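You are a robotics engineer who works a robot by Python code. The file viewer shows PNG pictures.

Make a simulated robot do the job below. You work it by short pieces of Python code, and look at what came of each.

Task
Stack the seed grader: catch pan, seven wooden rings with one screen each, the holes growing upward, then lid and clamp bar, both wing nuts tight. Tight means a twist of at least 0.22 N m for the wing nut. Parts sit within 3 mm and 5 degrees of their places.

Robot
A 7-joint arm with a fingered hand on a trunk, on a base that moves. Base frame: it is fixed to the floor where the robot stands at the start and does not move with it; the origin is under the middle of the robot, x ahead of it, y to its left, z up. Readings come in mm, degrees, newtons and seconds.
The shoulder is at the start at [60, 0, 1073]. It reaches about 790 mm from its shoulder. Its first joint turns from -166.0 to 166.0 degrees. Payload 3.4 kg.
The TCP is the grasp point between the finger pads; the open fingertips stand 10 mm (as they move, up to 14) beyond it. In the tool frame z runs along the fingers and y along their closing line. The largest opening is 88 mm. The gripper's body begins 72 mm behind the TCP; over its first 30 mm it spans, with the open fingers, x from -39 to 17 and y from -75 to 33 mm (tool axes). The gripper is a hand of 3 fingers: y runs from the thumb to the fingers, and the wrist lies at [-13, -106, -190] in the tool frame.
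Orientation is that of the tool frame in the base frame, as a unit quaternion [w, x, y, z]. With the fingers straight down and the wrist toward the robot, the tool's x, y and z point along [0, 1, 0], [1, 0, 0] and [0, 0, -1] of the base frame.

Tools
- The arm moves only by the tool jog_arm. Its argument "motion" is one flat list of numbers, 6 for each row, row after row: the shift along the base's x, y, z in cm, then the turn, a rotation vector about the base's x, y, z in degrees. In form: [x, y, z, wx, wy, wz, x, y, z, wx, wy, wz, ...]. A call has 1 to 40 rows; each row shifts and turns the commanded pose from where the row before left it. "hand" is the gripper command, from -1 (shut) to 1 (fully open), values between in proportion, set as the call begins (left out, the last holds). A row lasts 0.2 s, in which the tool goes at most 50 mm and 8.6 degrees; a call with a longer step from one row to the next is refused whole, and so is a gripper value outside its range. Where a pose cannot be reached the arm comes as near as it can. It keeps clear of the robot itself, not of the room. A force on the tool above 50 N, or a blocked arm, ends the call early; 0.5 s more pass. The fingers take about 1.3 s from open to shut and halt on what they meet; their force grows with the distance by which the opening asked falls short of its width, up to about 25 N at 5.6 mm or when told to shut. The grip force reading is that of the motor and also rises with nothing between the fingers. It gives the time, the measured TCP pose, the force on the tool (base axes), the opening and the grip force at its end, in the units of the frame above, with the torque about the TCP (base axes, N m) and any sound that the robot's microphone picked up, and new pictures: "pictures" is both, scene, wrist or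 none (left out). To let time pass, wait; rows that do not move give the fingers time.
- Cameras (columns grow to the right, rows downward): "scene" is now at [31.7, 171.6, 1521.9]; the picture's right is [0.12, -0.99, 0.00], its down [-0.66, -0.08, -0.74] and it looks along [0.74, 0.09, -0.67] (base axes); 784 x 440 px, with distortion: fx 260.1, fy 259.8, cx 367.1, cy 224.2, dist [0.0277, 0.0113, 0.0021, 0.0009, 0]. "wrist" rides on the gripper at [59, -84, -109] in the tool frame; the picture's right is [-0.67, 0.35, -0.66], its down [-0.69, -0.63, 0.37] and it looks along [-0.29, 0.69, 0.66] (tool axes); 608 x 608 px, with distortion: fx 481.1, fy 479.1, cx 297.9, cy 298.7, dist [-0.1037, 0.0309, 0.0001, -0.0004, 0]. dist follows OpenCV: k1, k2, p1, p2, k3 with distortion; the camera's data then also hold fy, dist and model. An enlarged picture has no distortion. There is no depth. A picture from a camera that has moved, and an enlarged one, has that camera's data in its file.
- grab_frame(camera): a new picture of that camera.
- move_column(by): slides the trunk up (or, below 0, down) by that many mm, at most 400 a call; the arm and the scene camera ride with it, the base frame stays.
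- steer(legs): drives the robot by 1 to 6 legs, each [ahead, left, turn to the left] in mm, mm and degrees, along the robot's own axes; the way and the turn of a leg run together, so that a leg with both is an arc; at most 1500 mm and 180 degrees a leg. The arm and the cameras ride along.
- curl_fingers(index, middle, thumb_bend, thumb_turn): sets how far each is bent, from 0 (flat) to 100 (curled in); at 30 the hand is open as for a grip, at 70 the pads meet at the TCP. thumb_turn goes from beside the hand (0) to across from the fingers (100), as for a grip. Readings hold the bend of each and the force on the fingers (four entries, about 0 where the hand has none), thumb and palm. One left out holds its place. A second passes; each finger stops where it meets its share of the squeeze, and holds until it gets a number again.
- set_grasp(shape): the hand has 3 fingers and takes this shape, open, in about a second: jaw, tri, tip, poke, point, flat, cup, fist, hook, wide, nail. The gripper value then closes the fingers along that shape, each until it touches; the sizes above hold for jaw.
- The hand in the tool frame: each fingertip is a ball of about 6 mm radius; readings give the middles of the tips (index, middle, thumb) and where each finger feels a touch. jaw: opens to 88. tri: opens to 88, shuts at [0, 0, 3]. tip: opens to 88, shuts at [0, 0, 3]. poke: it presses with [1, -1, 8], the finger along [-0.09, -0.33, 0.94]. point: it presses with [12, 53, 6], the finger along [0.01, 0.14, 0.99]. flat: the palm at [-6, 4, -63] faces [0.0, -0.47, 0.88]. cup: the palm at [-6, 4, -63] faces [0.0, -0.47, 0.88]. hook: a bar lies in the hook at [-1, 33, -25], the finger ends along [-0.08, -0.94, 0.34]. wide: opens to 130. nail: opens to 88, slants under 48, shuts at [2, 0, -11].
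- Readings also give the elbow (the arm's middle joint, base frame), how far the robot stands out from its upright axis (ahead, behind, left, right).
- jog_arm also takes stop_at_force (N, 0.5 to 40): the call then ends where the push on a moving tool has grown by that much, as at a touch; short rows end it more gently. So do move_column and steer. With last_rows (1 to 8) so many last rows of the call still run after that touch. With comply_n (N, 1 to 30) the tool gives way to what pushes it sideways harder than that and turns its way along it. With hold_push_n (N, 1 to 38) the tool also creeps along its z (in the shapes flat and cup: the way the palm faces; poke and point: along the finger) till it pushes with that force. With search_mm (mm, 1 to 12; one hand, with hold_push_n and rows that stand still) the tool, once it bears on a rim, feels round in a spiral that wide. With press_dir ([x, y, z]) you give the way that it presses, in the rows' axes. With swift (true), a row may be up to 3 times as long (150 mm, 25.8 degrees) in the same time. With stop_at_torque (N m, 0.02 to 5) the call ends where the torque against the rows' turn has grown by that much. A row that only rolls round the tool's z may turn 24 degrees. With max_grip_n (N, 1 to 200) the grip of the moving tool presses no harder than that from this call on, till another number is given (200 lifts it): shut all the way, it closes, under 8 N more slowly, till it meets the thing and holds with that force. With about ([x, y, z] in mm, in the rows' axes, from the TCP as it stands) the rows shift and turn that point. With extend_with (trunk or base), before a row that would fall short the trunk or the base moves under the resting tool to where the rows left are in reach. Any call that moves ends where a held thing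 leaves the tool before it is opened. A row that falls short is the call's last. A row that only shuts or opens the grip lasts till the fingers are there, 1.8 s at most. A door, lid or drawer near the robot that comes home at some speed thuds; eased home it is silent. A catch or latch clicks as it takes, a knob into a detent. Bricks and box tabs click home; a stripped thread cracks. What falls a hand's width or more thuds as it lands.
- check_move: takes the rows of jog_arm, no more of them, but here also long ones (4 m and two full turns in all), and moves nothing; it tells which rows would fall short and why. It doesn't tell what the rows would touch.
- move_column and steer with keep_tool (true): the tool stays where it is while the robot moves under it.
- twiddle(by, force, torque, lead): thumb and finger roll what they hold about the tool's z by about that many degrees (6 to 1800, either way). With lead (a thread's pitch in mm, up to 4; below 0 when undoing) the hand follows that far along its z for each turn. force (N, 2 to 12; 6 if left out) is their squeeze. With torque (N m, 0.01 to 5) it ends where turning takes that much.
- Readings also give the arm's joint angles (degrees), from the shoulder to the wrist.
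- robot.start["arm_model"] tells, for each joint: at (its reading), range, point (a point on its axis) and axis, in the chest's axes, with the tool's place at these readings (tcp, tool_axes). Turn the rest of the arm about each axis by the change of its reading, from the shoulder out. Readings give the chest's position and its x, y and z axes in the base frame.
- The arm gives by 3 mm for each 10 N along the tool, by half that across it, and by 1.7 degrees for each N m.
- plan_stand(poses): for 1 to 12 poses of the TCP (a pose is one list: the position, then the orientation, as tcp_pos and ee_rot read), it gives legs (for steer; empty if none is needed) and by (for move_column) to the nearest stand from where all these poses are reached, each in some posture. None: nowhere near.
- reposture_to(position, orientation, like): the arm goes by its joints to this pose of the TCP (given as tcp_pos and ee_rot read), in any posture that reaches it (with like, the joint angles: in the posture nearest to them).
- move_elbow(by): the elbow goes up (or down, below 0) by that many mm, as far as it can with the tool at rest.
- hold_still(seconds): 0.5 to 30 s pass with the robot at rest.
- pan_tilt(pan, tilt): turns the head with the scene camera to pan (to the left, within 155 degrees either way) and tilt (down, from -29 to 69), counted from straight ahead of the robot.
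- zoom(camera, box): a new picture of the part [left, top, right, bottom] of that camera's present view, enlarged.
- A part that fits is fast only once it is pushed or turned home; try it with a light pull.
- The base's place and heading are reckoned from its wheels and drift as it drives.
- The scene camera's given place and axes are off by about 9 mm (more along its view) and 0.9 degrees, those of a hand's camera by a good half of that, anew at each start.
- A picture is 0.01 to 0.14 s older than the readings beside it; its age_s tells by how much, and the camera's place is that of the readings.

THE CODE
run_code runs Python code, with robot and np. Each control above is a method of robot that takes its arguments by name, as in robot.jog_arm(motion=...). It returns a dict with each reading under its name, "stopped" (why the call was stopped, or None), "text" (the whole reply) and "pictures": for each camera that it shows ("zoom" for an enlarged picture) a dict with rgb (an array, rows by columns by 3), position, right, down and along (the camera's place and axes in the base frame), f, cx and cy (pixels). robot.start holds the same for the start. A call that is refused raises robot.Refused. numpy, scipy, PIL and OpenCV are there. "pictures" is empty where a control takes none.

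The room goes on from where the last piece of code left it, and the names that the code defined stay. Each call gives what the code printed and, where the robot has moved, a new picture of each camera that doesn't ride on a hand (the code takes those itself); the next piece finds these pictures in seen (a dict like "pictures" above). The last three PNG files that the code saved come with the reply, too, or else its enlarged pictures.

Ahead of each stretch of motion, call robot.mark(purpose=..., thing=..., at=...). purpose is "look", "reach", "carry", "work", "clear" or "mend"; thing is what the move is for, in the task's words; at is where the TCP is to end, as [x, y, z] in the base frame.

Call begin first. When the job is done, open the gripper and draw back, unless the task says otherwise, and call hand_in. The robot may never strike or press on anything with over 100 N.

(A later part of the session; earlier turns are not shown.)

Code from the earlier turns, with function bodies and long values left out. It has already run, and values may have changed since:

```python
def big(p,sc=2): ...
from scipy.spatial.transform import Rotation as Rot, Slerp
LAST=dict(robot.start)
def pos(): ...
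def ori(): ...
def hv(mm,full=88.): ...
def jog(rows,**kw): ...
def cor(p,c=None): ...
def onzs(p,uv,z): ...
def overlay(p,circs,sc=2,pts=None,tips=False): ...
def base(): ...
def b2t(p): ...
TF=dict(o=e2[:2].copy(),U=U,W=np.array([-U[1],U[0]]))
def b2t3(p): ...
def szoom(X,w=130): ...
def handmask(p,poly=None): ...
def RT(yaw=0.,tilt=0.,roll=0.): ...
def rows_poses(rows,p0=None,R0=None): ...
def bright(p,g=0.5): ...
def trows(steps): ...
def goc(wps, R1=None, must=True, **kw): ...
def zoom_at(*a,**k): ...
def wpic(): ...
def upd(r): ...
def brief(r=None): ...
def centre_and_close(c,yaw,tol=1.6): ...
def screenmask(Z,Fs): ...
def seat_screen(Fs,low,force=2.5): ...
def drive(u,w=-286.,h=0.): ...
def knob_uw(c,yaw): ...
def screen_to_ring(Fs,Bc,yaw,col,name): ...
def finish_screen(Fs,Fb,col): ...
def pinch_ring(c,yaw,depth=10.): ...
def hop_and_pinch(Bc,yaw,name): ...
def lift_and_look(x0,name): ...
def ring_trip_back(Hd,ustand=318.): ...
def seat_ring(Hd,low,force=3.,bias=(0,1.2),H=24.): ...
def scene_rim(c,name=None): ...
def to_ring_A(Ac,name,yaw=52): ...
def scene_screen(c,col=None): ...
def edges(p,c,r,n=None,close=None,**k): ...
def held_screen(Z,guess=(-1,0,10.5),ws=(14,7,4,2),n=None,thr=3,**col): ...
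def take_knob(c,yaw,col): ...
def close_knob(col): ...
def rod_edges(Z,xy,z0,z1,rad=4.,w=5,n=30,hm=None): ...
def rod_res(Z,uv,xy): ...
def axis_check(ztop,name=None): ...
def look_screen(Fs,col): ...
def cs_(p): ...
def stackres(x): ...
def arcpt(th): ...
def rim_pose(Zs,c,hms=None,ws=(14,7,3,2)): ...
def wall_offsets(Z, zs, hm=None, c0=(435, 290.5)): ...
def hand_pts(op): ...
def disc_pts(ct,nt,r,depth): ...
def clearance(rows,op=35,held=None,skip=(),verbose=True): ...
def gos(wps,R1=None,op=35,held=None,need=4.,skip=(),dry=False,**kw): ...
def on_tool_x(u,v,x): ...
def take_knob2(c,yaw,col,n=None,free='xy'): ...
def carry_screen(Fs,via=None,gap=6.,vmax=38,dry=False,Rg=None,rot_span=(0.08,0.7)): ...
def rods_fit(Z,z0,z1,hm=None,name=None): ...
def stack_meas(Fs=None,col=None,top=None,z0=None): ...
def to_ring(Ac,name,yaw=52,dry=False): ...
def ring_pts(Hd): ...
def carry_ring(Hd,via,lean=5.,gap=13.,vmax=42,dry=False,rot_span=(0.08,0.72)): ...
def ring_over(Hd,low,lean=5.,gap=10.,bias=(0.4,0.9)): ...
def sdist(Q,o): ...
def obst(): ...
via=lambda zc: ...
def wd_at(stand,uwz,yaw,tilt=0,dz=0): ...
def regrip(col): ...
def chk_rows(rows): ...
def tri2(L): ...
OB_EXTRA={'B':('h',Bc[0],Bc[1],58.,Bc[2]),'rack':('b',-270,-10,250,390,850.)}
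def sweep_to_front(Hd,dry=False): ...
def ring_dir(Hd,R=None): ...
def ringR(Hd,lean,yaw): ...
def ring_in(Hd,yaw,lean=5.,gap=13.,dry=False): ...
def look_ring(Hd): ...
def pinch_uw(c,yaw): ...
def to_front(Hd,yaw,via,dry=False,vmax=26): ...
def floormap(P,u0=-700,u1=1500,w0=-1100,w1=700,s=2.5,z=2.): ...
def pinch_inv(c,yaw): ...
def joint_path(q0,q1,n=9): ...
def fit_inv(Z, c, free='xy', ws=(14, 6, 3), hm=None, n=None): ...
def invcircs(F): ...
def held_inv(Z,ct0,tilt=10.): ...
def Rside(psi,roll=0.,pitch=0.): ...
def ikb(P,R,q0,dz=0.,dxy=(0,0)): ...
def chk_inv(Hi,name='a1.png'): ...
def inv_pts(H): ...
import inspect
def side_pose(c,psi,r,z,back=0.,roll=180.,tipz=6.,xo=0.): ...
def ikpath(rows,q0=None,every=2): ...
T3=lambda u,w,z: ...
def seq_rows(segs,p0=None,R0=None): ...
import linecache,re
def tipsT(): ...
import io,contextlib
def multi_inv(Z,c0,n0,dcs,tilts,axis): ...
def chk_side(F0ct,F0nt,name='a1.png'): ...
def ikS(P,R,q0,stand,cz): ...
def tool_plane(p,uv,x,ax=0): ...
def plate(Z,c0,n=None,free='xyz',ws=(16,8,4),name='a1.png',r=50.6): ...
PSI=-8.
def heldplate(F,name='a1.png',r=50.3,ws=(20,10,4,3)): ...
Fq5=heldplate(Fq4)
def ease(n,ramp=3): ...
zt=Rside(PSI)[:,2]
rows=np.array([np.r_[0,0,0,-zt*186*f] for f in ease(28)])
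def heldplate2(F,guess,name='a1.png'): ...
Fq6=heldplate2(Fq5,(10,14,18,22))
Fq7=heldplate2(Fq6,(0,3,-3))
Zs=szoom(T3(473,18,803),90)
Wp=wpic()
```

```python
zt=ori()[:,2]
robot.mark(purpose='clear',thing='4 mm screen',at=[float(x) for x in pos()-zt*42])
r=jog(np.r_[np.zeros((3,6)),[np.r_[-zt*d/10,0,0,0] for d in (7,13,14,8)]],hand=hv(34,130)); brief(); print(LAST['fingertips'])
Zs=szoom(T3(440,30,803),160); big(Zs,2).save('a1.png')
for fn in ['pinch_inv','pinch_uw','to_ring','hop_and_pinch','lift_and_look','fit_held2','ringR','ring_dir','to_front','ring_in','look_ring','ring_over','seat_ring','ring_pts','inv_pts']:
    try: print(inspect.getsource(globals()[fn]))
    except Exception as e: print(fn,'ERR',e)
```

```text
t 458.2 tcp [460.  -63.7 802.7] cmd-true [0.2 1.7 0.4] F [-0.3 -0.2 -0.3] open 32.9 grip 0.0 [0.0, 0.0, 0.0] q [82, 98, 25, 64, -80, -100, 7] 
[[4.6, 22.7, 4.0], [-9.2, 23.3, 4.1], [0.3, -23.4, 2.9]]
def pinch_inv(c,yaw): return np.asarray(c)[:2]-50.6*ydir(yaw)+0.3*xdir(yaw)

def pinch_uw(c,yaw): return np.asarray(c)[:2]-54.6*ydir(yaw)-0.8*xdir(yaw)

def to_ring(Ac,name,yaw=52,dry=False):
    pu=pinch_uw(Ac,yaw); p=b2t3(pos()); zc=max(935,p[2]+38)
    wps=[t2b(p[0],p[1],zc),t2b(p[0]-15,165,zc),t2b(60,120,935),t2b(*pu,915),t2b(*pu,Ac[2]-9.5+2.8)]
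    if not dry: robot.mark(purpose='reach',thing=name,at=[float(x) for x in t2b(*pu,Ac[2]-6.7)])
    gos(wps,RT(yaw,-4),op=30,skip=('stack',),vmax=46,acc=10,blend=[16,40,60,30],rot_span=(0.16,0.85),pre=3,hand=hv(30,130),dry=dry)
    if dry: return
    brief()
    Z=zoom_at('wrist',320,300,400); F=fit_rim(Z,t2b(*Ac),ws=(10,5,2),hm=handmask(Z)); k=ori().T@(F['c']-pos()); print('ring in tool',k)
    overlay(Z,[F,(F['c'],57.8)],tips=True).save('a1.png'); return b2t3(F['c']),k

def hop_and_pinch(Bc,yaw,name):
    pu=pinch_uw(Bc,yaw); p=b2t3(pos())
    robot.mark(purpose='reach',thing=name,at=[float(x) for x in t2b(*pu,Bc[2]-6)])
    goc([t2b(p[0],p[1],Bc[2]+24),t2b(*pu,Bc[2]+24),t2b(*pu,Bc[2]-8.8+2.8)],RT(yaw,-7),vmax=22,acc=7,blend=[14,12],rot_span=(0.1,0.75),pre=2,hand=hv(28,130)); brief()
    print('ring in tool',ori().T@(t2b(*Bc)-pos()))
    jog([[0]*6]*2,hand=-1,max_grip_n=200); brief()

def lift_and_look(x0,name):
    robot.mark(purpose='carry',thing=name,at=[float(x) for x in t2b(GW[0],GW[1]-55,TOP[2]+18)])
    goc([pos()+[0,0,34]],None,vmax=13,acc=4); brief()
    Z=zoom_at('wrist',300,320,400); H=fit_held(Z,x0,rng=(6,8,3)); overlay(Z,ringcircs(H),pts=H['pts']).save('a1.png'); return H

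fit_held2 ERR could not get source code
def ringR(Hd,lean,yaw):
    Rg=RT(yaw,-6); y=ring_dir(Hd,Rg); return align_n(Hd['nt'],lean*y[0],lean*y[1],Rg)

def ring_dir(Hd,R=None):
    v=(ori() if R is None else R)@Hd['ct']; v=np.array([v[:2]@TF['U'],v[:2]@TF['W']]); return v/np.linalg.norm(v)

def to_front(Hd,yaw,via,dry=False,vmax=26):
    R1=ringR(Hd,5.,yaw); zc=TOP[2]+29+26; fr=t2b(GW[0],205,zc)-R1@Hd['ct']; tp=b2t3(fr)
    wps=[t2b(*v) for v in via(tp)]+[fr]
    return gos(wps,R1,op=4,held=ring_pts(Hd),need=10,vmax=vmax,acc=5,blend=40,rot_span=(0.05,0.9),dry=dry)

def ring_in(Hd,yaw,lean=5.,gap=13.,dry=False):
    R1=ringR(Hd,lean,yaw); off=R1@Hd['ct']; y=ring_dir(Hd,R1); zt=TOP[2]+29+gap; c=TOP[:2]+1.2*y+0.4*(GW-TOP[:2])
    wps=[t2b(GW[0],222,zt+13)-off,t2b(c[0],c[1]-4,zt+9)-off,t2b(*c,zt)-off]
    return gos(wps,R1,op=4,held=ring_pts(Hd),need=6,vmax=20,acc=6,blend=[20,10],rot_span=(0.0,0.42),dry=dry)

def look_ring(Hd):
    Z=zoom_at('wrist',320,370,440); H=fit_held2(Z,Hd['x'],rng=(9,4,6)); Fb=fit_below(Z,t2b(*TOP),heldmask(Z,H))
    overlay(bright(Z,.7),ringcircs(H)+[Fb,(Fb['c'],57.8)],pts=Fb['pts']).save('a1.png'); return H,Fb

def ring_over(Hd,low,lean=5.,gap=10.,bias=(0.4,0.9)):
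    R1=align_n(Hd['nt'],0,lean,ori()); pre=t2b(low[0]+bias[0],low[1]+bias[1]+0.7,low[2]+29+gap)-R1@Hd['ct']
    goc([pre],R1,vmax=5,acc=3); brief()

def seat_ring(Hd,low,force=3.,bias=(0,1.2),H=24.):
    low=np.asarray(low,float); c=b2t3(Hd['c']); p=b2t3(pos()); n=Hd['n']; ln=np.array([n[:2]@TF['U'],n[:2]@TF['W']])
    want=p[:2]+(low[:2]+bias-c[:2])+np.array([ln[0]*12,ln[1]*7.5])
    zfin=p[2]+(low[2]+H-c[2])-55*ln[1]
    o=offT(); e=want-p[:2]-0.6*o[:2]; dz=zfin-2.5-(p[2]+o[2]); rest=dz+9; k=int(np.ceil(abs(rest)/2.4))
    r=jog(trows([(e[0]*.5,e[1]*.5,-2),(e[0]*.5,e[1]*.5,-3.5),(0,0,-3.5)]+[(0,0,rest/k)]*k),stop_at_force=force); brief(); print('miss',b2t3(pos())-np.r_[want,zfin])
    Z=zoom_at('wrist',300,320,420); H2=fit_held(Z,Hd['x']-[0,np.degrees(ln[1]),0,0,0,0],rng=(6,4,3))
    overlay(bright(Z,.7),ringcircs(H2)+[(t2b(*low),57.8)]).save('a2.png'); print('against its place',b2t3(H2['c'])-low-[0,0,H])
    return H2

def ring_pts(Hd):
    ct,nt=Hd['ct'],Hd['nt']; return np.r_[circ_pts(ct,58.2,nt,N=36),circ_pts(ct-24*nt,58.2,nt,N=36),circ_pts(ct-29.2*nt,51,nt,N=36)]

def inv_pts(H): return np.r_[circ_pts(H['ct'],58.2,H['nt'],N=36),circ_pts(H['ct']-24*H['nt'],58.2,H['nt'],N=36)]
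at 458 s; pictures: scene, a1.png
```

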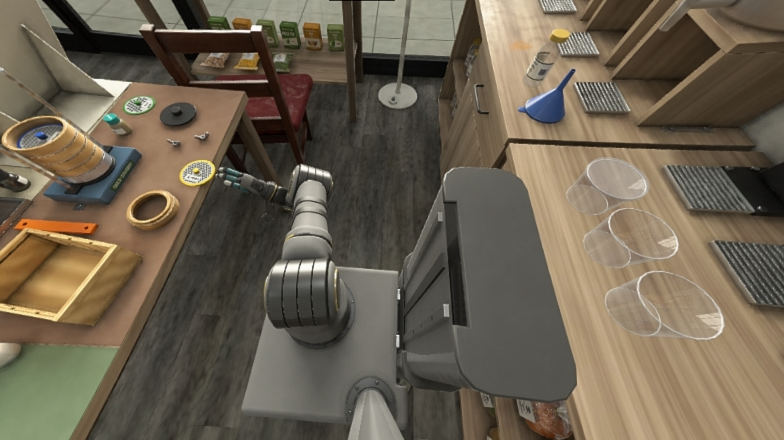

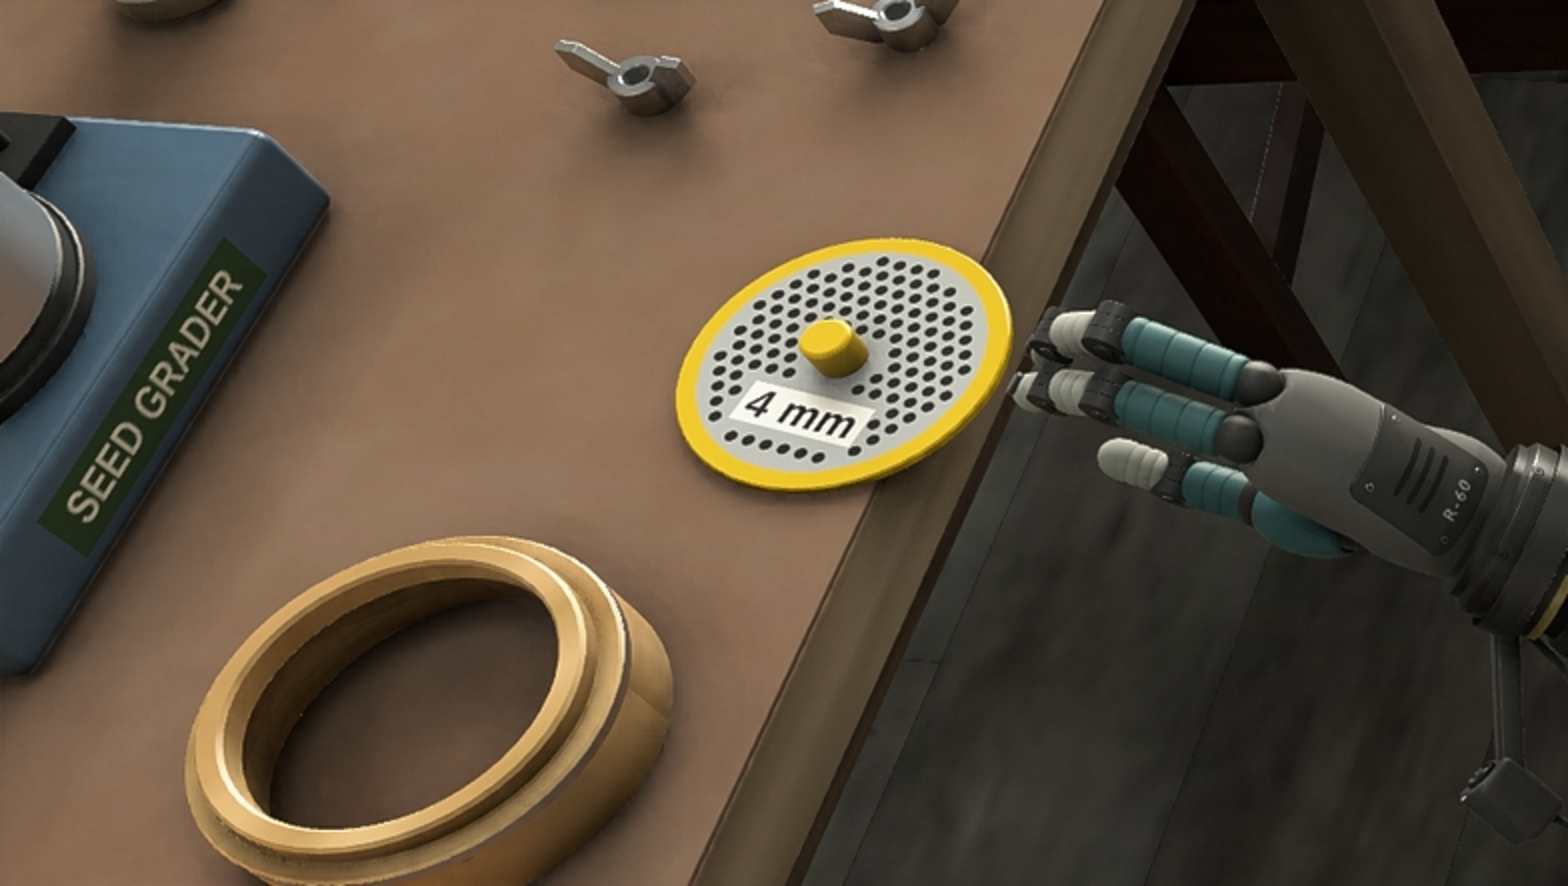

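```python
def slerpR(R0,R1,t): return Rot.from_rotvec(Rot.from_matrix(R1@R0.T).as_rotvec()*t).as_matrix()@R0
def iktrack(poses,q0,stand,cz,n=6,show=True):
    q=np.array(q0,float); worst=(0,999); out=[]
    for k,((P0,R0),(P1,R1)) in enumerate(zip(poses[:-1],poses[1:])):
        mm=999; ee=0; dmin=999; dmax=0
        for t in np.linspace(0,1,n+1)[1:]:
            q,e,m,wr,el,d=ikS(P0*(1-t)+P1*t,slerpR(R0,R1,t),q,stand,cz); mm=min(mm,m); ee=max(ee,e); dmin=min(dmin,d); dmax=max(dmax,d)
        if show: print('  ',k,q.round().astype(int).tolist(),'err %.1f margin %.0f d %.0f-%.0f'%(ee,mm,dmin,dmax),'wrist',wr.round(),'elbow',el.round())
        out.append((ee,mm))
    return out
ur,wr_=392.,105.
for stand,cz in (((330,-300),1077),((370,-330),1077),((330,-380),1077)):
  for opt in (1,2):
    s=1 if opt==1 else -1; ya=-60 if opt==1 else 60
    A=(T3(*pinch_inv((330,81),ya),826),RT(ya,-7))
    poses=[A,A,(T3(ur-s*10,wr_,925),Rside(90*s,180)),(T3(ur+s*45,wr_,915),Rside(90*s,180)),(T3(ur,wr_-90,925),Rside(0,180)),(T3(ur-s*50,wr_,915),Rside(-90*s,180)),(T3(ur,wr_,915),Rside(-90*s,180)),(T3(ur,wr_,960),RT(90*s)),(T3(433,150,1020),RT(0)),(T3(433,235,985),RT(0))]
    print(stand,'option',opt); iktrack(poses,[0,20,0,120,0,-20,0],stand,cz)
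```

```text
(330, -300) option 1
   0 [-17, 29, 18, 137, 103, -55, -18] err 0.0 margin 10 d 277-277 wrist [ 181.  -19. 1001.] elbow [ 279.  -93. 1289.]
   1 [93, 96, 86, 103, 136, -81, -86] err 0.0 margin 7 d 264-411 wrist [ 572.   92. 1031.] elbow [ 592. -219. 1046.]
   2 [93, 96, 86, 92, 137, -88, -93] err 0.0 margin 22 d 417-447 wrist [ 627.   92. 1021.] elbow [ 592. -217. 1047.]
   3 [164, 72, 77, 147, 67, -21, 11] err 279.6 margin 0 d 233-389 wrist [ 558. -210. 1033.] elbow [ 432. -471. 1149.]
   4 [-21, 40, 8, 105, 128, -76, 150] err 456.5 margin 0 d 233-403 wrist [ 152.  118. 1021.] elbow [ 261.  -59. 1255.]
   5 [-27, 37, -7, 111, 130, -66, 145] err 0.0 margin 24 d 383-399 wrist [ 202.  118. 1021.] elbow [ 254.  -72. 1264.]
   6 [84, 85, 99, 106, 132, -82, 113] err 0.0 margin 28 d 362-400 wrist [ 498.  118. 1150.] elbow [ 586. -179. 1107.]
   7 [117, 19, 103, 124, 164, -25, 172] err 2.9 margin 0 d 332-386 wrist [ 446.   44. 1210.] elbow [ 415. -244. 1326.]
   8 [57, 23, 47, 107, 164, -22, 172] err 10.8 margin 0 d 342-397 wrist [ 446.  129. 1175.] elbow [ 421. -152. 1309.]
(330, -300) option 2
   0 [13, 32, -20, 132, -103, -56, 21] err 0.0 margin 15 d 299-299 wrist [ 491.    2. 1001.] elbow [ 382.  -82. 1282.]
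   1 [-82, 97, -85, 112, -131, -65, 71] err 0.0 margin 14 d 294-379 wrist [ 212.  118. 1031.] elbow [  81. -166. 1045.]
   2 [-86, 97, -85, 106, -133, -71, 79] err 0.0 margin 21 d 382-401 wrist [ 157.  118. 1021.] elbow [  77. -184. 1042.]
   3 [-164, 95, -53, 147, -45, -39, -16] err 346.4 margin 0 d 233-339 wrist [ 152. -192.  936.] elbow [ 233. -478. 1033.]
   4 [37, 47, -7, 91, 40, 87, 27] err 500.9 margin 0 d 233-450 wrist [ 632.   92. 1021.] elbow [ 464.  -70. 1229.]
   5 [55, 44, 22, 101, 27, 73, 39] err 0.0 margin 32 d 419-445 wrist [ 582.   92. 1021.] elbow [ 493. -111. 1241.]
   6 [7, 10, 16, 121, -45, 64, 125] err 0.0 margin 26 d 342-395 wrist [ 286.   92. 1150.] elbow [ 332. -160. 1328.]
   7 [-2, -3, -23, 124, 26, 27, -42] err 0.0 margin 16 d 301-332 wrist [ 446.   44. 1210.] elbow [ 345. -222. 1339.]
   8 [-2, 17, -21, 107, 40, 26, -48] err 0.0 margin 26 d 342-397 wrist [ 446.  129. 1175.] elbow [ 342. -130. 1316.]
(370, -330) option 1
   0 [-11, 36, 27, 126, 104, -63, -22] err 0.0 margin 21 d 323-323 wrist [ 181.  -19. 1001.] elbow [ 323.  -96. 1269.]
   1 [85, 97, 87, 102, 134, -76, -81] err 0.0 margin 17 d 306-415 wrist [ 572.   92. 1031.] elbow [ 627. -215. 1043.]
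   2 [86, 97, 87, 93, 136, -83, -89] err 0.0 margin 21 d 420-445 wrist [ 627.   92. 1021.] elbow [ 627. -219. 1042.]
   3 [164, 79, 93, 147, 66, -24, 29] err 358.4 margin 0 d 233-384 wrist [ 599. -221. 1092.] elbow [ 474. -505. 1129.]
   4 [121, -55, 142, 92, 163, -69, 126] err 500.5 margin 0 d 233-448 wrist [ 152.  118. 1021.] elbow [ 189. -131. 1207.]
   5 [124, -52, 140, 99, 160, -62, 125] err 0.0 margin 1 d 425-444 wrist [ 202.  118. 1021.] elbow [ 201. -126. 1217.]
   6 [164, -21, 147, 84, 164, -89, 68] err 311.4 margin 0 d 394-470 wrist [ 447.  149. 1280.] elbow [ 358. -149. 1311.]
   7 [98, 12, 90, 120, 164, -24, 172] err 308.1 margin 0 d 348-462 wrist [ 446.   45. 1210.] elbow [ 431. -243. 1332.]
   8 [35, 23, 30, 101, 164, -22, 172] err 36.8 margin 0 d 359-417 wrist [ 446.  130. 1175.] elbow [ 433. -154. 1306.]
(370, -330) option 2
   0 [14, 31, -10, 130, -100, -49, 26] err 0.0 margin 17 d 306-306 wrist [ 491.    2. 1001.] elbow [ 418. -112. 1283.]
   1 [-79, 98, -87, 100, -133, -72, 77] err 0.0 margin 18 d 310-420 wrist [ 212.  118. 1031.] elbow [ 126. -183. 1042.]
   2 [-81, 98, -87, 93, -135, -78, 84] err 0.0 margin 20 d 424-445 wrist [ 157.  118. 1021.] elbow [ 123. -192. 1040.]
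   3 [-164, 85, -90, 147, -68, -28, -26] err 364.2 margin 0 d 233-385 wrist [ 144. -221. 1080.] elbow [ 266. -508. 1099.]
   4 [-65, -84, -86, 119, -62, 76, -172] err 593.7 margin 0 d 233-350 wrist [ 633.  -38. 1116.] elbow [ 620. -350. 1107.]
   5 [-67, -84, -89, 125, -63, 71, -172] err 359.2 margin 0 d 330-346 wrist [ 597.  -28. 1095.] elbow [ 623. -340. 1105.]
   6 [-127, -66, -89, 114, -87, 114, -172] err 288.1 margin 0 d 340-371 wrist [ 290.   86. 1153.] elbow [ 541.  -98. 1184.]
   7 [-74, -76, -76, 129, -89, 55, -172] err 558.8 margin 0 d 298-347 wrist [ 522.  -13. 1166.] elbow [ 622. -308. 1147.]
   8 [-94, -69, -91, 111, -90, 48, -172] err 558.8 margin 0 d 326-382 wrist [ 520.   78. 1135.] elbow [ 613. -218. 1169.]
(330, -380) option 1
   0 [-8, 37, 20, 121, 101, -57, -30] err 0.0 margin 26 d 344-344 wrist [ 181.  -19. 1001.] elbow [ 295. -140. 1266.]
   1 [75, 98, 90, 82, 135, -84, -87] err 0.0 margin 20 d 340-478 wrist [ 572.   92. 1031.] elbow [ 572. -220. 1041.]
   2 [74, 98, 90, 70, 136, -92, -95] err 0.0 margin 20 d 483-509 wrist [ 627.   92. 1021.] elbow [ 570. -214. 1042.]
   3 [-65, -84, 3, 147, 128, -57, 55] err 434.0 margin 0 d 233-448 wrist [ 323. -325. 1310.] elbow [ 562. -429. 1138.]
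   4 [131, -59, 142, 83, 162, -68, 121] err 394.8 margin 0 d 233-475 wrist [ 152.  118. 1021.] elbow [ 168. -146. 1188.]
   5 [134, -57, 140, 88, 160, -61, 119] err 0.0 margin 3 d 458-472 wrist [ 202.  118. 1021.] elbow [ 181. -140. 1197.]
   6 [164, -29, 147, 67, 164, -93, 71] err 320.3 margin 0 d 439-514 wrist [ 378.  137. 1310.] elbow [ 309. -167. 1290.]
   7 [164, -13, 147, 98, 164, -36, 148] err 316.8 margin 0 d 428-506 wrist [ 422.   60. 1255.] elbow [ 326. -229. 1324.]
   8 [164, -30, 147, 78, 164, -37, 158] err 204.0 margin 0 d 438-489 wrist [ 392.  133. 1253.] elbow [ 308. -166. 1290.]
(330, -380) option 2
   0 [5, 40, -23, 115, -101, -60, 33] err 0.0 margin 32 d 366-366 wrist [ 491.    2. 1001.] elbow [ 364. -128. 1255.]
   1 [-65, 98, -89, 90, -132, -70, 75] err 0.0 margin 20 d 369-455 wrist [ 212.  118. 1031.] elbow [ 113. -179. 1039.]
   2 [-68, 99, -89, 83, -133, -76, 82] err 0.0 margin 19 d 457-473 wrist [ 157.  118. 1021.] elbow [ 106. -190. 1036.]
   3 [-101, 78, -77, 147, -23, -71, -92] err 250.8 margin 0 d 233-410 wrist [ 262. -101. 1031.] elbow [  74. -332. 1123.]
   4 [30, 59, -10, 68, -132, -94, -143] err 60.4 margin 0 d 233-512 wrist [ 632.   92. 1021.] elbow [ 457. -112. 1180.]
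   5 [25, 54, -9, 79, -131, -87, -144] err 0.0 margin 22 d 484-507 wrist [ 582.   92. 1021.] elbow [ 435. -113. 1205.]
   6 [-63, 83, -97, 100, -128, -73, -126] err 0.0 margin 30 d 420-464 wrist [ 286.   92. 1150.] elbow [ 119. -169. 1114.]
   7 [52, 18, 39, 101, -164, -32, -172] err 152.1 margin 0 d 376-419 wrist [ 455.   55. 1222.] elbow [ 401. -238. 1318.]
   8 [25, 35, 15, 79, -164, -33, -172] err 150.4 margin 0 d 429-485 wrist [ 453.  138. 1185.] elbow [ 399. -157. 1273.]
at 458 s; pictures: none, as the robot has not moved
```

```python
OB_EXTRA['s4']=('c',473.,13.,50.5,815.)
YA=60.; stand=np.array([330.,-360.]); sh=stand-b2t(base())[:2]
pu=pinch_inv((330,81),YA); Ppre=T3(pu[0]-sh[0],pu[1]-sh[1],880-53); print(b2t3(Ppre),sh)
Ppre[2]=880.
rows=gos([T3(440,-90,850),T3(300,-90,885),Ppre],RT(YA,-7),op=34,dry=True,rot_span=(0.03,0.95),wmax=8,blend=60); ikpath(rows)
```

```text
[131.68 -75.64 827.  ] [241.99 131.08]
clearance (17 rows): s4 14.0 (row 0, pt 16)
every row is in reach
wrist distance 335.0 514.0
0 [458. -65. 808.] [90, 100, 35, 67, -92, -93, 5] err 0.1 wrist [ 453. -256.  704.] elbow [ 341. -411.  952.]
2 [443. -82. 837.] [98, 88, 35, 82, -99, -86, 5] err 0.1 wrist [ 460. -284.  760.] elbow [ 351. -446. 1004.]
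4 [399. -90. 860.] [99, 71, 32, 98, -102, -79, 5] err 0.1 wrist [ 449. -299.  829.] elbow [ 345. -451. 1082.]
6 [350. -90. 872.] [93, 54, 28, 109, -103, -75, 7] err 0.1 wrist [ 429. -292.  891.] elbow [ 320. -427. 1151.]
8 [300. -89. 881.] [83, 39, 22, 117, -104, -71, 13] err 0.0 wrist [ 401. -269.  948.] elbow [ 276. -395. 1205.]
10 [250. -86. 883.] [69, 27, 16, 122, -108, -66, 22] err 0.0 wrist [ 365. -233.  995.] elbow [ 227. -369. 1240.]
12 [200. -81. 882.] [51, 20, 8, 123, -115, -61, 35] err 0.0 wrist [ 321. -185. 1031.] elbow [ 181. -349. 1257.]
14 [152. -77. 881.] [25, 18, -7, 120, -123, -60, 51] err 0.0 wrist [ 270. -133. 1055.] elbow [ 141. -330. 1261.]
16 [132. -76. 880.] [9, 18, -20, 121, -119, -60, 50] err 0.0 wrist [ 249. -129. 1055.] elbow [ 120. -324. 1262.]
at 458 s; pictures: scene
```

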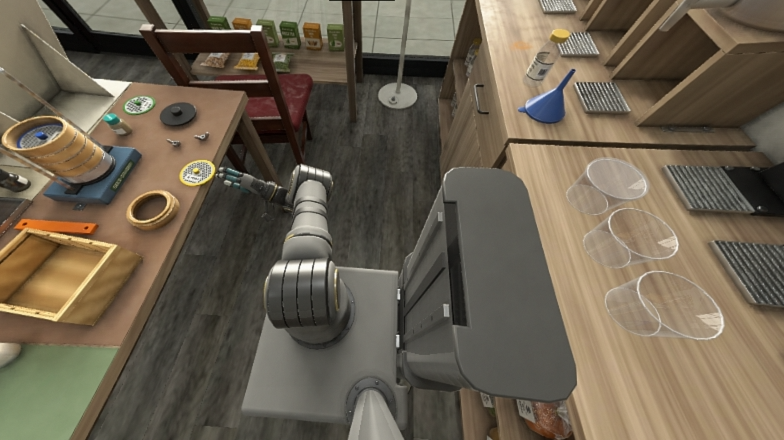

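```python
robot.mark(purpose='mend',thing='wooden ring 5, lying upside down',at=[float(x) for x in T3(*pu,826)])
Ppre[2]=830.
r=gos([T3(440,-92,835),T3(300,-95,845),Ppre],RT(YA,-7),op=34,rot_span=(0.03,0.95),wmax=8,blend=60,hand=hv(32,130),need=10); brief()
r=upd(robot.move_column(by=55)); brief()
r=upd(robot.pan_tilt(pan=-10,tilt=48))
assert b2t3(pos())[2]>875
drive(*stand)
print(b2t3(pos()),LAST['chest position'])
Z=zoom_at('wrist',280,330,440)
best=None
for du in (-8,0,8):
    for dw in (-8,0,8):
        with contextlib.redirect_stdout(io.StringIO()):
            try: H=fit_inv(Z,T3(330+du,81+dw,824.5),free='xy',ws=(14,8,4),hm=handmask(Z),n=np.array([0,0,1.]))
            except Exception: continue
        sc=len(H['pts'])*H['inl']
        if best is None or sc>best[0]: best=(sc,H)
Fr=fit_inv(Z,best[1]['c'],free='xyz',ws=(4,3),hm=handmask(Z),n=np.array([0,0,1.]))
overlay(bright(Z,.9),invcircs(Fr),pts=Fr['pts'],tips=True).save('a1.png')
```

```text
clearance (17 rows): s4 14.0 (row 0, pt 16)
t 462.0 tcp [131.9 -74.1 831. ] cmd-true [-0.2 -1.3 -0.9] F [ 0.4 -0.9  0.2] open 31.7 grip 0.1 [0.0, 0.0, 0.0] q [40, 26, 13, 121, -124, -49, 48] 
t 463.3 tcp [131.1 -75.6 885.2] cmd-true [ 1.2  0.3 -0.4] F [0.4 0.4 0.6] open 31.7 grip 0.0 [0.0, 0.1, 0.0] q [41, 26, 14, 121, -125, -48, 48] 
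[[131.4, -241.8, 0.13]]
t 467.2 tcp [368.3  61.4 885.1] cmd-true [ 1.  -0.3 -0.2] F [-0.3  0.8 -0.3] open 31.7 grip 0.1 [0.0, 0.0, 0.0] q [41, 26, 14, 121, -125, -49, 48] 
reloc: turn -0.28, shift at grader [ 3.44 -3.26] inliers 11/11 fennel(0.1,0.4) oregano(0.1,-0.1) turmeric(0.2,-0.0) salt(0.0,-0.0) k1(-0.0,-0.1) s7(0.1,0.0) s5(-0.0,0.1) pepper(0.0,0.3) boxc(-0.2,0.2) basec(-0.1,-0.8) nut2(-0.0,-0.0)
robot in table frame [ 323.85 -350.48] heading -0.1
[365.93  64.27 885.06] [1626.0, -843.4, 1078.2]
inverted ring [329.95  83.67 824.32] lean [0. 0.] in tool [ 0.81 33.03 65.33] med 0.15 inl 0.91 [13, 5, 64, 18, 35, 65]
at 467 s; pictures: scene, a1.png
```

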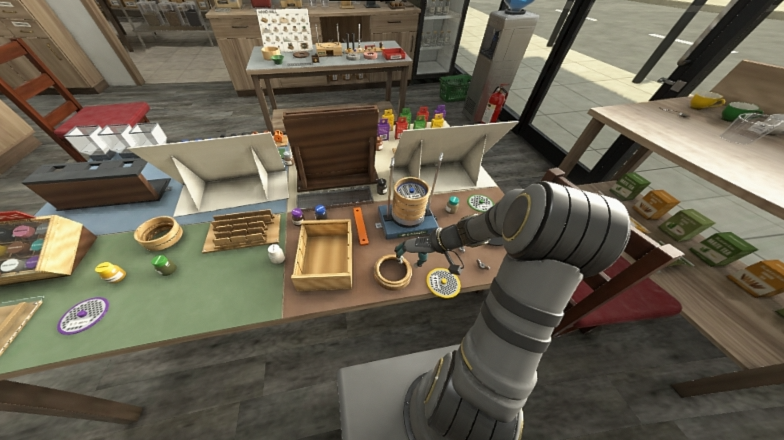

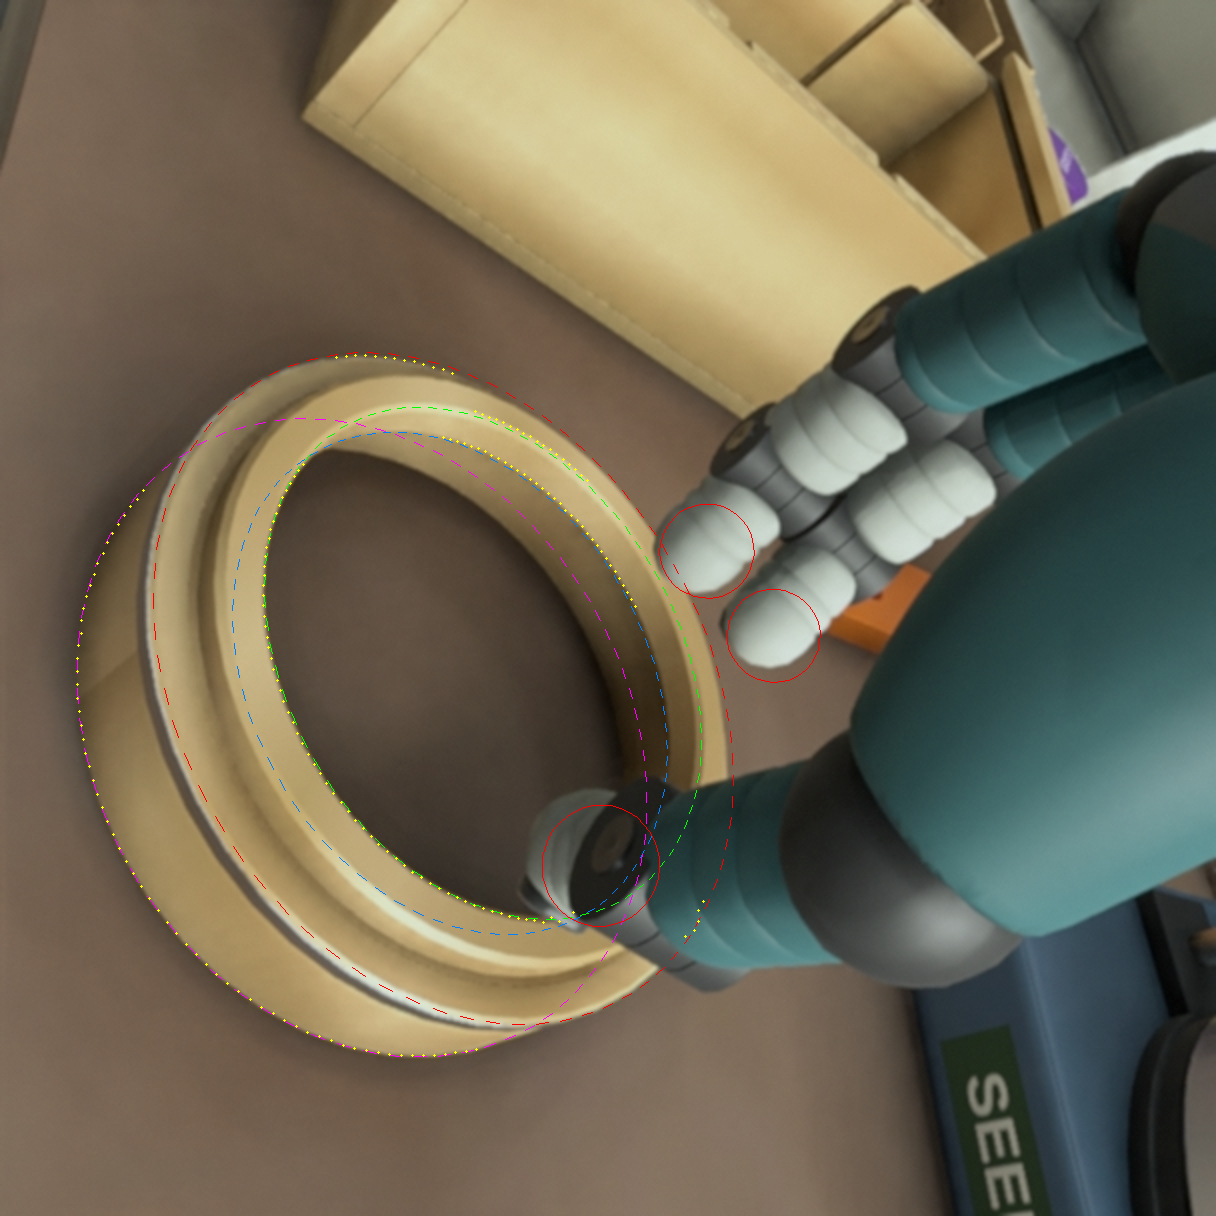

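```python
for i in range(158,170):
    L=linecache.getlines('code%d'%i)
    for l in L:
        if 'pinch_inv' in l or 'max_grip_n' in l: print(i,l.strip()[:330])
OB_EXTRA['ring5']=('h',330.,83.7,58.,829.5)
pu=pinch_inv(b2t3(Fr['c']),YA); ur,wr_=392.,110.
segs=[(T3(*pu,824.5),RT(YA,-7),2),(T3(*pu,870),RT(YA,-7),1),(T3(ur,wr_,925),Rside(-90,180),8),(T3(ur,wr_,910),Rside(-90,180),1),(T3(ur-40,wr_,912),Rside(-90,180),1),
      (T3(ur,wr_-20,990),RT(0),7),(T3(ur+55,wr_,925),Rside(90,180),7),(T3(ur+10,wr_,913),Rside(90,180),1),(T3(ur,wr_,960),RT(-70),6),(T3(433,150,1020),RT(0),4),(T3(433,235,985),RT(0),2)]
for k in (3,5,6,8,9,11):
    print(k,chk_rows(seq_rows(segs[:k])).split('\n')[0][:400])
ikpath(seq_rows(segs),every=2)
```

```text
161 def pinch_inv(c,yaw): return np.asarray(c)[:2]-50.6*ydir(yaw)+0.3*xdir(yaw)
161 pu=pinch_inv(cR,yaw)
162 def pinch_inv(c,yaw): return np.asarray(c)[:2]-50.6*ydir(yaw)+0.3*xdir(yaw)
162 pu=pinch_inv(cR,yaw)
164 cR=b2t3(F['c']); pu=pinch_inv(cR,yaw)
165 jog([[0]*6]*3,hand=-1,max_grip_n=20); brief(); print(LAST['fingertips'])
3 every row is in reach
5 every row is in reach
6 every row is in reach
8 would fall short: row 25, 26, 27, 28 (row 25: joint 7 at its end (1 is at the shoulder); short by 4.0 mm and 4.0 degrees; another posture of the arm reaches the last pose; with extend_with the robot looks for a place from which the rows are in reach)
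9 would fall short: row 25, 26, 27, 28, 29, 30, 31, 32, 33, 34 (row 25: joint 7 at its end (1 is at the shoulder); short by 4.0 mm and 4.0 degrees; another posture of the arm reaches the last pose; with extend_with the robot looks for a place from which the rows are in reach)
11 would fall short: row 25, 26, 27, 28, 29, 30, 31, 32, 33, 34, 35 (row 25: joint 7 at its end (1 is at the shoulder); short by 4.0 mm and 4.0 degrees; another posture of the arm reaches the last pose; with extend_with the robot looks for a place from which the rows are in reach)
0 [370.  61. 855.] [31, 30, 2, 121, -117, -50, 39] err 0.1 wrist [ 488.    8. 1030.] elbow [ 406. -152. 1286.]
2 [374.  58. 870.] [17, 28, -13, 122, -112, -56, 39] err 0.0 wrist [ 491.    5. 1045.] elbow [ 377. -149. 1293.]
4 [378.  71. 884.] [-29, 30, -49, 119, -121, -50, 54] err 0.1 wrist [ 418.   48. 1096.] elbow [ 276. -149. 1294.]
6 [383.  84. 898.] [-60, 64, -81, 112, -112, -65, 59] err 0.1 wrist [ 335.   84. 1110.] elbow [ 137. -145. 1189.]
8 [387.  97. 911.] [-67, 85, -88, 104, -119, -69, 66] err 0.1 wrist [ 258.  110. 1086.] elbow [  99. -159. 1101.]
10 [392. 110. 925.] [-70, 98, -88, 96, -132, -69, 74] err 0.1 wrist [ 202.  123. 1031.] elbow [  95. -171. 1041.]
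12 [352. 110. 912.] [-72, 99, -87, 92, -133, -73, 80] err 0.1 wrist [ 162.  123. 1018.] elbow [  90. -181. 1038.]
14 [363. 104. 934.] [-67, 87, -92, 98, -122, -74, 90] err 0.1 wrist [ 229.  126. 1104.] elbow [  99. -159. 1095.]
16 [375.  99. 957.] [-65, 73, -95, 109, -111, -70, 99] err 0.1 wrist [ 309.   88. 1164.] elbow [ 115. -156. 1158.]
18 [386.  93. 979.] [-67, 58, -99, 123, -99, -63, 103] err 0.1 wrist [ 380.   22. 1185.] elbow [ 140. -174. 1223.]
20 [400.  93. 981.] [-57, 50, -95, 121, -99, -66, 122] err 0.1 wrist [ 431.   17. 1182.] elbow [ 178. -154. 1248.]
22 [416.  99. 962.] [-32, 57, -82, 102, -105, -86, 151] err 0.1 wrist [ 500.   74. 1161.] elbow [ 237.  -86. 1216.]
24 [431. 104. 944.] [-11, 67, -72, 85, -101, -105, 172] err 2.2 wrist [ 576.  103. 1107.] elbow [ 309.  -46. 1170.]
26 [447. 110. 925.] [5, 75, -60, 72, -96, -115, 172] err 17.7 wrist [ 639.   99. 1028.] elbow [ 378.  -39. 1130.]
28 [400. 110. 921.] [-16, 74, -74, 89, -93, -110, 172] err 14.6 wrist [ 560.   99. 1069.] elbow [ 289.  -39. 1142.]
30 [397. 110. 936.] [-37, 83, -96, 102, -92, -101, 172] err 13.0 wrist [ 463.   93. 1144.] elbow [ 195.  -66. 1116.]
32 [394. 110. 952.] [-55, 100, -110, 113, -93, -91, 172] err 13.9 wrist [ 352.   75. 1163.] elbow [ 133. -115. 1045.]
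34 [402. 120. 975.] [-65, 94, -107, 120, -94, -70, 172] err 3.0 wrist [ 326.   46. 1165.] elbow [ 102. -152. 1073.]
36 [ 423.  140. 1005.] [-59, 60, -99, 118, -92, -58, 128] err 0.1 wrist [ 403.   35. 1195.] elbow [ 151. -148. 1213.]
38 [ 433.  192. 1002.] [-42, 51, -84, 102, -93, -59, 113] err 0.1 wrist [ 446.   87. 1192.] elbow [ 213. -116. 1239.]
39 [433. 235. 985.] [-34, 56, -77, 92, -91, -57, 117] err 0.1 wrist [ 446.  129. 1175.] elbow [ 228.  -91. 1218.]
at 467 s; pictures: scene
```

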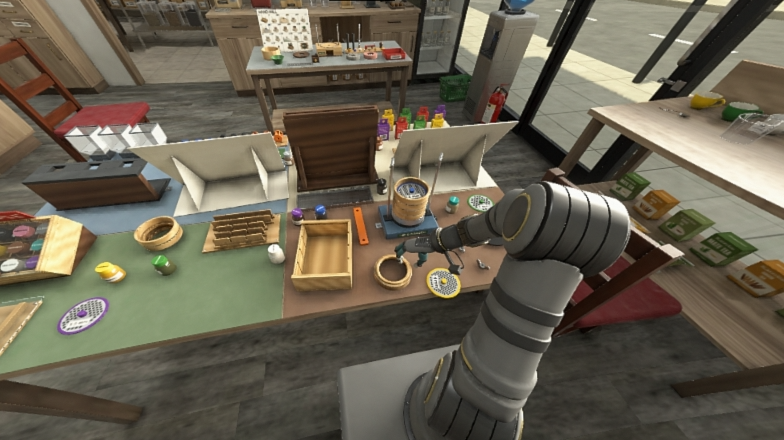

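```python
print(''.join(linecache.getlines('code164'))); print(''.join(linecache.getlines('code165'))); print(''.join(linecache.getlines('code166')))
qA=[-72,99,-87,92,-133,-73,80]
qB,e,m=ikb(T3(ur+70,wr_,950),Rside(90,180),[45,46,10,95,35,78,33]); print(qB.round(),e,m)
qA,e,m=ikb(T3(ur-55,wr_,950),Rside(-90,180),qA); print(qA.round(),e,m)
joint_path(qA,qB,11)
```

```text
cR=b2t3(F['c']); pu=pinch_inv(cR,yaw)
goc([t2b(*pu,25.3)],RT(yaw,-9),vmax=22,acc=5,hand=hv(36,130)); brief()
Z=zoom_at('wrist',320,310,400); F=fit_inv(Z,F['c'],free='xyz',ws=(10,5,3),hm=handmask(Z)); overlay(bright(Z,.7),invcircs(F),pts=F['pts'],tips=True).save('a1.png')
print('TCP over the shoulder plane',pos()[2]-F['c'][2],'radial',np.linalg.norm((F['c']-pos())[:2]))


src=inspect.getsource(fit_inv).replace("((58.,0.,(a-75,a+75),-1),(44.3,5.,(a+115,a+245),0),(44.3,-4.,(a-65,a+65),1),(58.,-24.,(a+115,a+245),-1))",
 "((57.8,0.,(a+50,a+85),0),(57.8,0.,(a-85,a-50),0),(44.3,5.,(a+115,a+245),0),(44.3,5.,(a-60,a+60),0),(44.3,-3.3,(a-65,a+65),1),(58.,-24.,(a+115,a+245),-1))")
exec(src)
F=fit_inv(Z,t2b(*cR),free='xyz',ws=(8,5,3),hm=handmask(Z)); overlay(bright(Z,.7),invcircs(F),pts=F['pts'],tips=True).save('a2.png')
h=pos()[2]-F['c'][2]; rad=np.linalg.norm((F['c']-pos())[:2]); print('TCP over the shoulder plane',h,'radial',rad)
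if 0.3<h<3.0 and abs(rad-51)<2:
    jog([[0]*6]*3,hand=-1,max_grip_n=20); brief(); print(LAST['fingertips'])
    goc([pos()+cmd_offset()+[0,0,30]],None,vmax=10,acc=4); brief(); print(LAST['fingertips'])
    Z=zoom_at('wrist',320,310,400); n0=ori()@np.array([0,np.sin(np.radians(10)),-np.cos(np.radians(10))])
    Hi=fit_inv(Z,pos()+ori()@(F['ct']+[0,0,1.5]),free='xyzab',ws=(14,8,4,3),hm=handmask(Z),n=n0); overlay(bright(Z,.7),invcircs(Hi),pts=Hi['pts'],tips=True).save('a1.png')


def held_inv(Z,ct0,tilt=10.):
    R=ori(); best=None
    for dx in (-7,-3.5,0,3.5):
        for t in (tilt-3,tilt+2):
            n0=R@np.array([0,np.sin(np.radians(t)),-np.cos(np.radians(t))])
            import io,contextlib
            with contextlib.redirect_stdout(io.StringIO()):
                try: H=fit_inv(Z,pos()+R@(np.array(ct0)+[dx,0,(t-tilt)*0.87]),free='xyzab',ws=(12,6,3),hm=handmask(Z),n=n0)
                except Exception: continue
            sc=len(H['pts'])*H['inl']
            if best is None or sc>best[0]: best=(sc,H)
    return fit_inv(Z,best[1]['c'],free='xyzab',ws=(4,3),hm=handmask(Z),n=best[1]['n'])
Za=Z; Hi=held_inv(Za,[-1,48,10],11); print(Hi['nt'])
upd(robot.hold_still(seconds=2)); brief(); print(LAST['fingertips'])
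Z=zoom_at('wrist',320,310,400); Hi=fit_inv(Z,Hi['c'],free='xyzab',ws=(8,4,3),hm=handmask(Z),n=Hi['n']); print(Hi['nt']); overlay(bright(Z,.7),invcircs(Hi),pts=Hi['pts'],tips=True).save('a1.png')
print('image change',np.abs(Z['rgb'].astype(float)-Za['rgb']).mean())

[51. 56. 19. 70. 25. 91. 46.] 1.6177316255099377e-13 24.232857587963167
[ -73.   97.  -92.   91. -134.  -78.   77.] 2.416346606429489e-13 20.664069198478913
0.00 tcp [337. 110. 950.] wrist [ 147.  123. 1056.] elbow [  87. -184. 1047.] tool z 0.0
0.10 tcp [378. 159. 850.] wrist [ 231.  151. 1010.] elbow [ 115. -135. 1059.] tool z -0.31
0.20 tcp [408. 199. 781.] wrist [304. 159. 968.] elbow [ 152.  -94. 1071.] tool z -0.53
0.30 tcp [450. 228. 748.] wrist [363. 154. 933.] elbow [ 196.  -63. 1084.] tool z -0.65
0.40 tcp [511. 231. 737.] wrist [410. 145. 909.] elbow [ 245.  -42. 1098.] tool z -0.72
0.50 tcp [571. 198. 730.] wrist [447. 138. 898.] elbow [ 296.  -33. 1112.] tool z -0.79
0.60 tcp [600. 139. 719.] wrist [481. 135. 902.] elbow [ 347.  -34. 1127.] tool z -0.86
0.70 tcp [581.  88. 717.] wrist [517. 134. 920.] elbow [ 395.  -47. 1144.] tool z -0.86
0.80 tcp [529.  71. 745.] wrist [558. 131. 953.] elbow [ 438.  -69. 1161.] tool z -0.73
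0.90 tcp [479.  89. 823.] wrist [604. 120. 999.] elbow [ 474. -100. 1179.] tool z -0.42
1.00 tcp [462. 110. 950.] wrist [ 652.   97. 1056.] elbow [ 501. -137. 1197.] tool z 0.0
at 467 s; pictures: none, as the robot has not moved
```

```python
pre=[(T3(*pu,824.5),RT(YA,-7),1),(T3(*pu,870),RT(YA,-7),1),(T3(ur,wr_,925),Rside(-90,180),6),(T3(ur-40,wr_,912),Rside(-90,180),1)]
for tilt in (0,-20,-40,20):
  for z,w in ((980,100),(960,20),(1040,100)):
    segs=pre+[(T3(ur,w,z),RT(0,tilt),10),(T3(ur+55,wr_,925),Rside(90,180),10),(T3(ur+10,wr_,913),Rside(90,180),1),(T3(ur,wr_,960),RT(-70),5),(T3(433,150,1020),RT(0),3),(T3(433,235,985),RT(0),1)]
    print(tilt,z,w,chk_rows(seq_rows(segs)).split('\n')[0][:150])
print(RT(0,-40)[:,2]@np.r_[TF['W'],0])
```

```text
0 980 100 would fall short: row 27, 28, 29, 30, 31, 32, 33, 34, 35, 36 (row 27: joint 6, 7 at its end (1 is at the shoulder); short by 11.0 mm and 14.0 degrees;
0 960 20 would fall short: row 27, 28, 29, 30, 31, 32, 33, 34, 35, 36 (row 27: joint 6, 7 at its end (1 is at the shoulder); short by 8.0 mm and 8.0 degrees; a
0 1040 100 would fall short: row 26, 27, 28, 29, 30, 31, 32, 33, 34, 35, 36 (row 26: joint 6, 7 at its end (1 is at the shoulder); short by 3.0 mm and 3.0 degree
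-20 980 100 would fall short: row 27, 28, 29, 30, 31, 32, 33, 34, 35, 36 (row 27: joint 7 at its end (1 is at the shoulder); short by 8.0 mm and 12.0 degrees; ano
-20 960 20 would fall short: row 18, 19, 20, 21, 27, 28, 29, 30, 31, 32, 33, 34, 35, 36 (row 18: joint 4 at its end (1 is at the shoulder); short by 13.0 mm and 
-20 1040 100 would fall short: row 27, 28, 29, 30, 31, 32, 33, 34, 35, 36 (row 27: joint 7 at its end (1 is at the shoulder); short by 13.0 mm and 14.0 degrees; an
-40 980 100 would fall short: row 18, 19, 20 (row 18: joint 4 at its end (1 is at the shoulder); short by 5.0 mm and 8.0 degrees; another posture of the arm reach
-40 960 20 would fall short: row 16, 17, 18, 19, 20, 21, 22, 27, 28, 29, 30, 31, 32, 33, 34, 35, 36 (row 16: joint 4 at its end (1 is at the shoulder); short by 
-40 1040 100 would fall short: row 19, 20, 27, 28, 29, 30, 31, 32, 33, 34, 35, 36 (row 19: joint 4 at its end (1 is at the shoulder); short by 15.0 mm and 16.0 deg
20 980 100 would fall short: row 26, 27, 28, 29, 30, 31, 32, 33, 34, 35, 36 (row 26: joint 6, 7 at its end (1 is at the shoulder); short by 5.0 mm and 6.0 degree
20 960 20 would fall short: row 27, 28, 29, 30, 31, 32, 33, 34, 35, 36 (row 27: joint 6, 7 at its end (1 is at the shoulder); short by 11.0 mm and 10.0 degrees;
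20 1040 100 would fall short: row 26, 27, 28, 29, 30, 31, 32, 33, 34, 35, 36 (row 26: joint 6, 7 at its end (1 is at the shoulder); short by 10.0 mm and 8.0 degre
0.6427876096865393
at 467 s; pictures: scene
```

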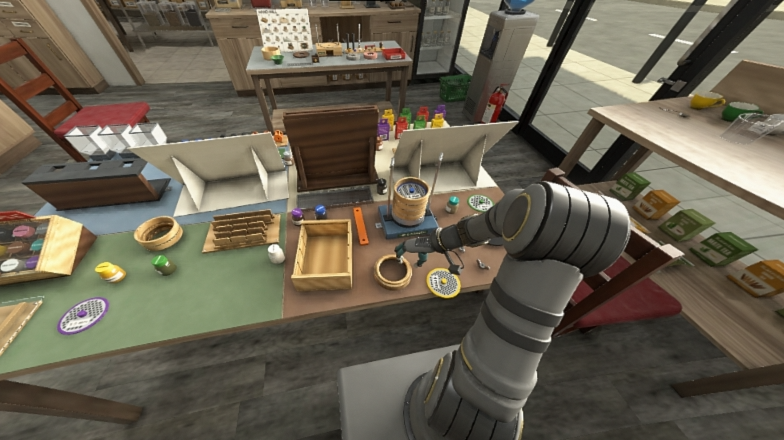

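```python
cR=b2t3(Fr['c']); pu=pinch_inv(cR,YA)
r=goc([T3(*pu,848),T3(*pu,825.8)],RT(YA,-9),vmax=20,acc=6,blend=12,hand=hv(34,130)); brief()
Z=zoom_at('wrist',320,310,400); F=fit_inv(Z,Fr['c'],free='xyz',ws=(10,5,3),hm=handmask(Z)); overlay(bright(Z,.7),invcircs(F),pts=F['pts'],tips=True).save('a1.png')
h=pos()[2]-F['c'][2]; rad=np.linalg.norm((F['c']-pos())[:2]); print('TCP over the shoulder plane',h,'radial',rad)
```

```text
t 468.7 tcp [374.4  58.4 824.4] cmd-true [-0.7 -0.3  1.4] F [ 0.  -1.1  0.1] open 33.5 grip 0.0 [0.0, 0.0, 0.1] q [43, 37, 14, 119, -120, -45, 37] 
inverted ring [329.91  83.33 823.7 ] lean [0. 0.] in tool [ 0.75 50.3   8.58] med 0.16 inl 0.99 [7, 33, 17, 27, 42]
TCP over the shoulder plane 0.7484995347355152 radial 51.021610459559454
at 469 s; pictures: scene, a1.png
```

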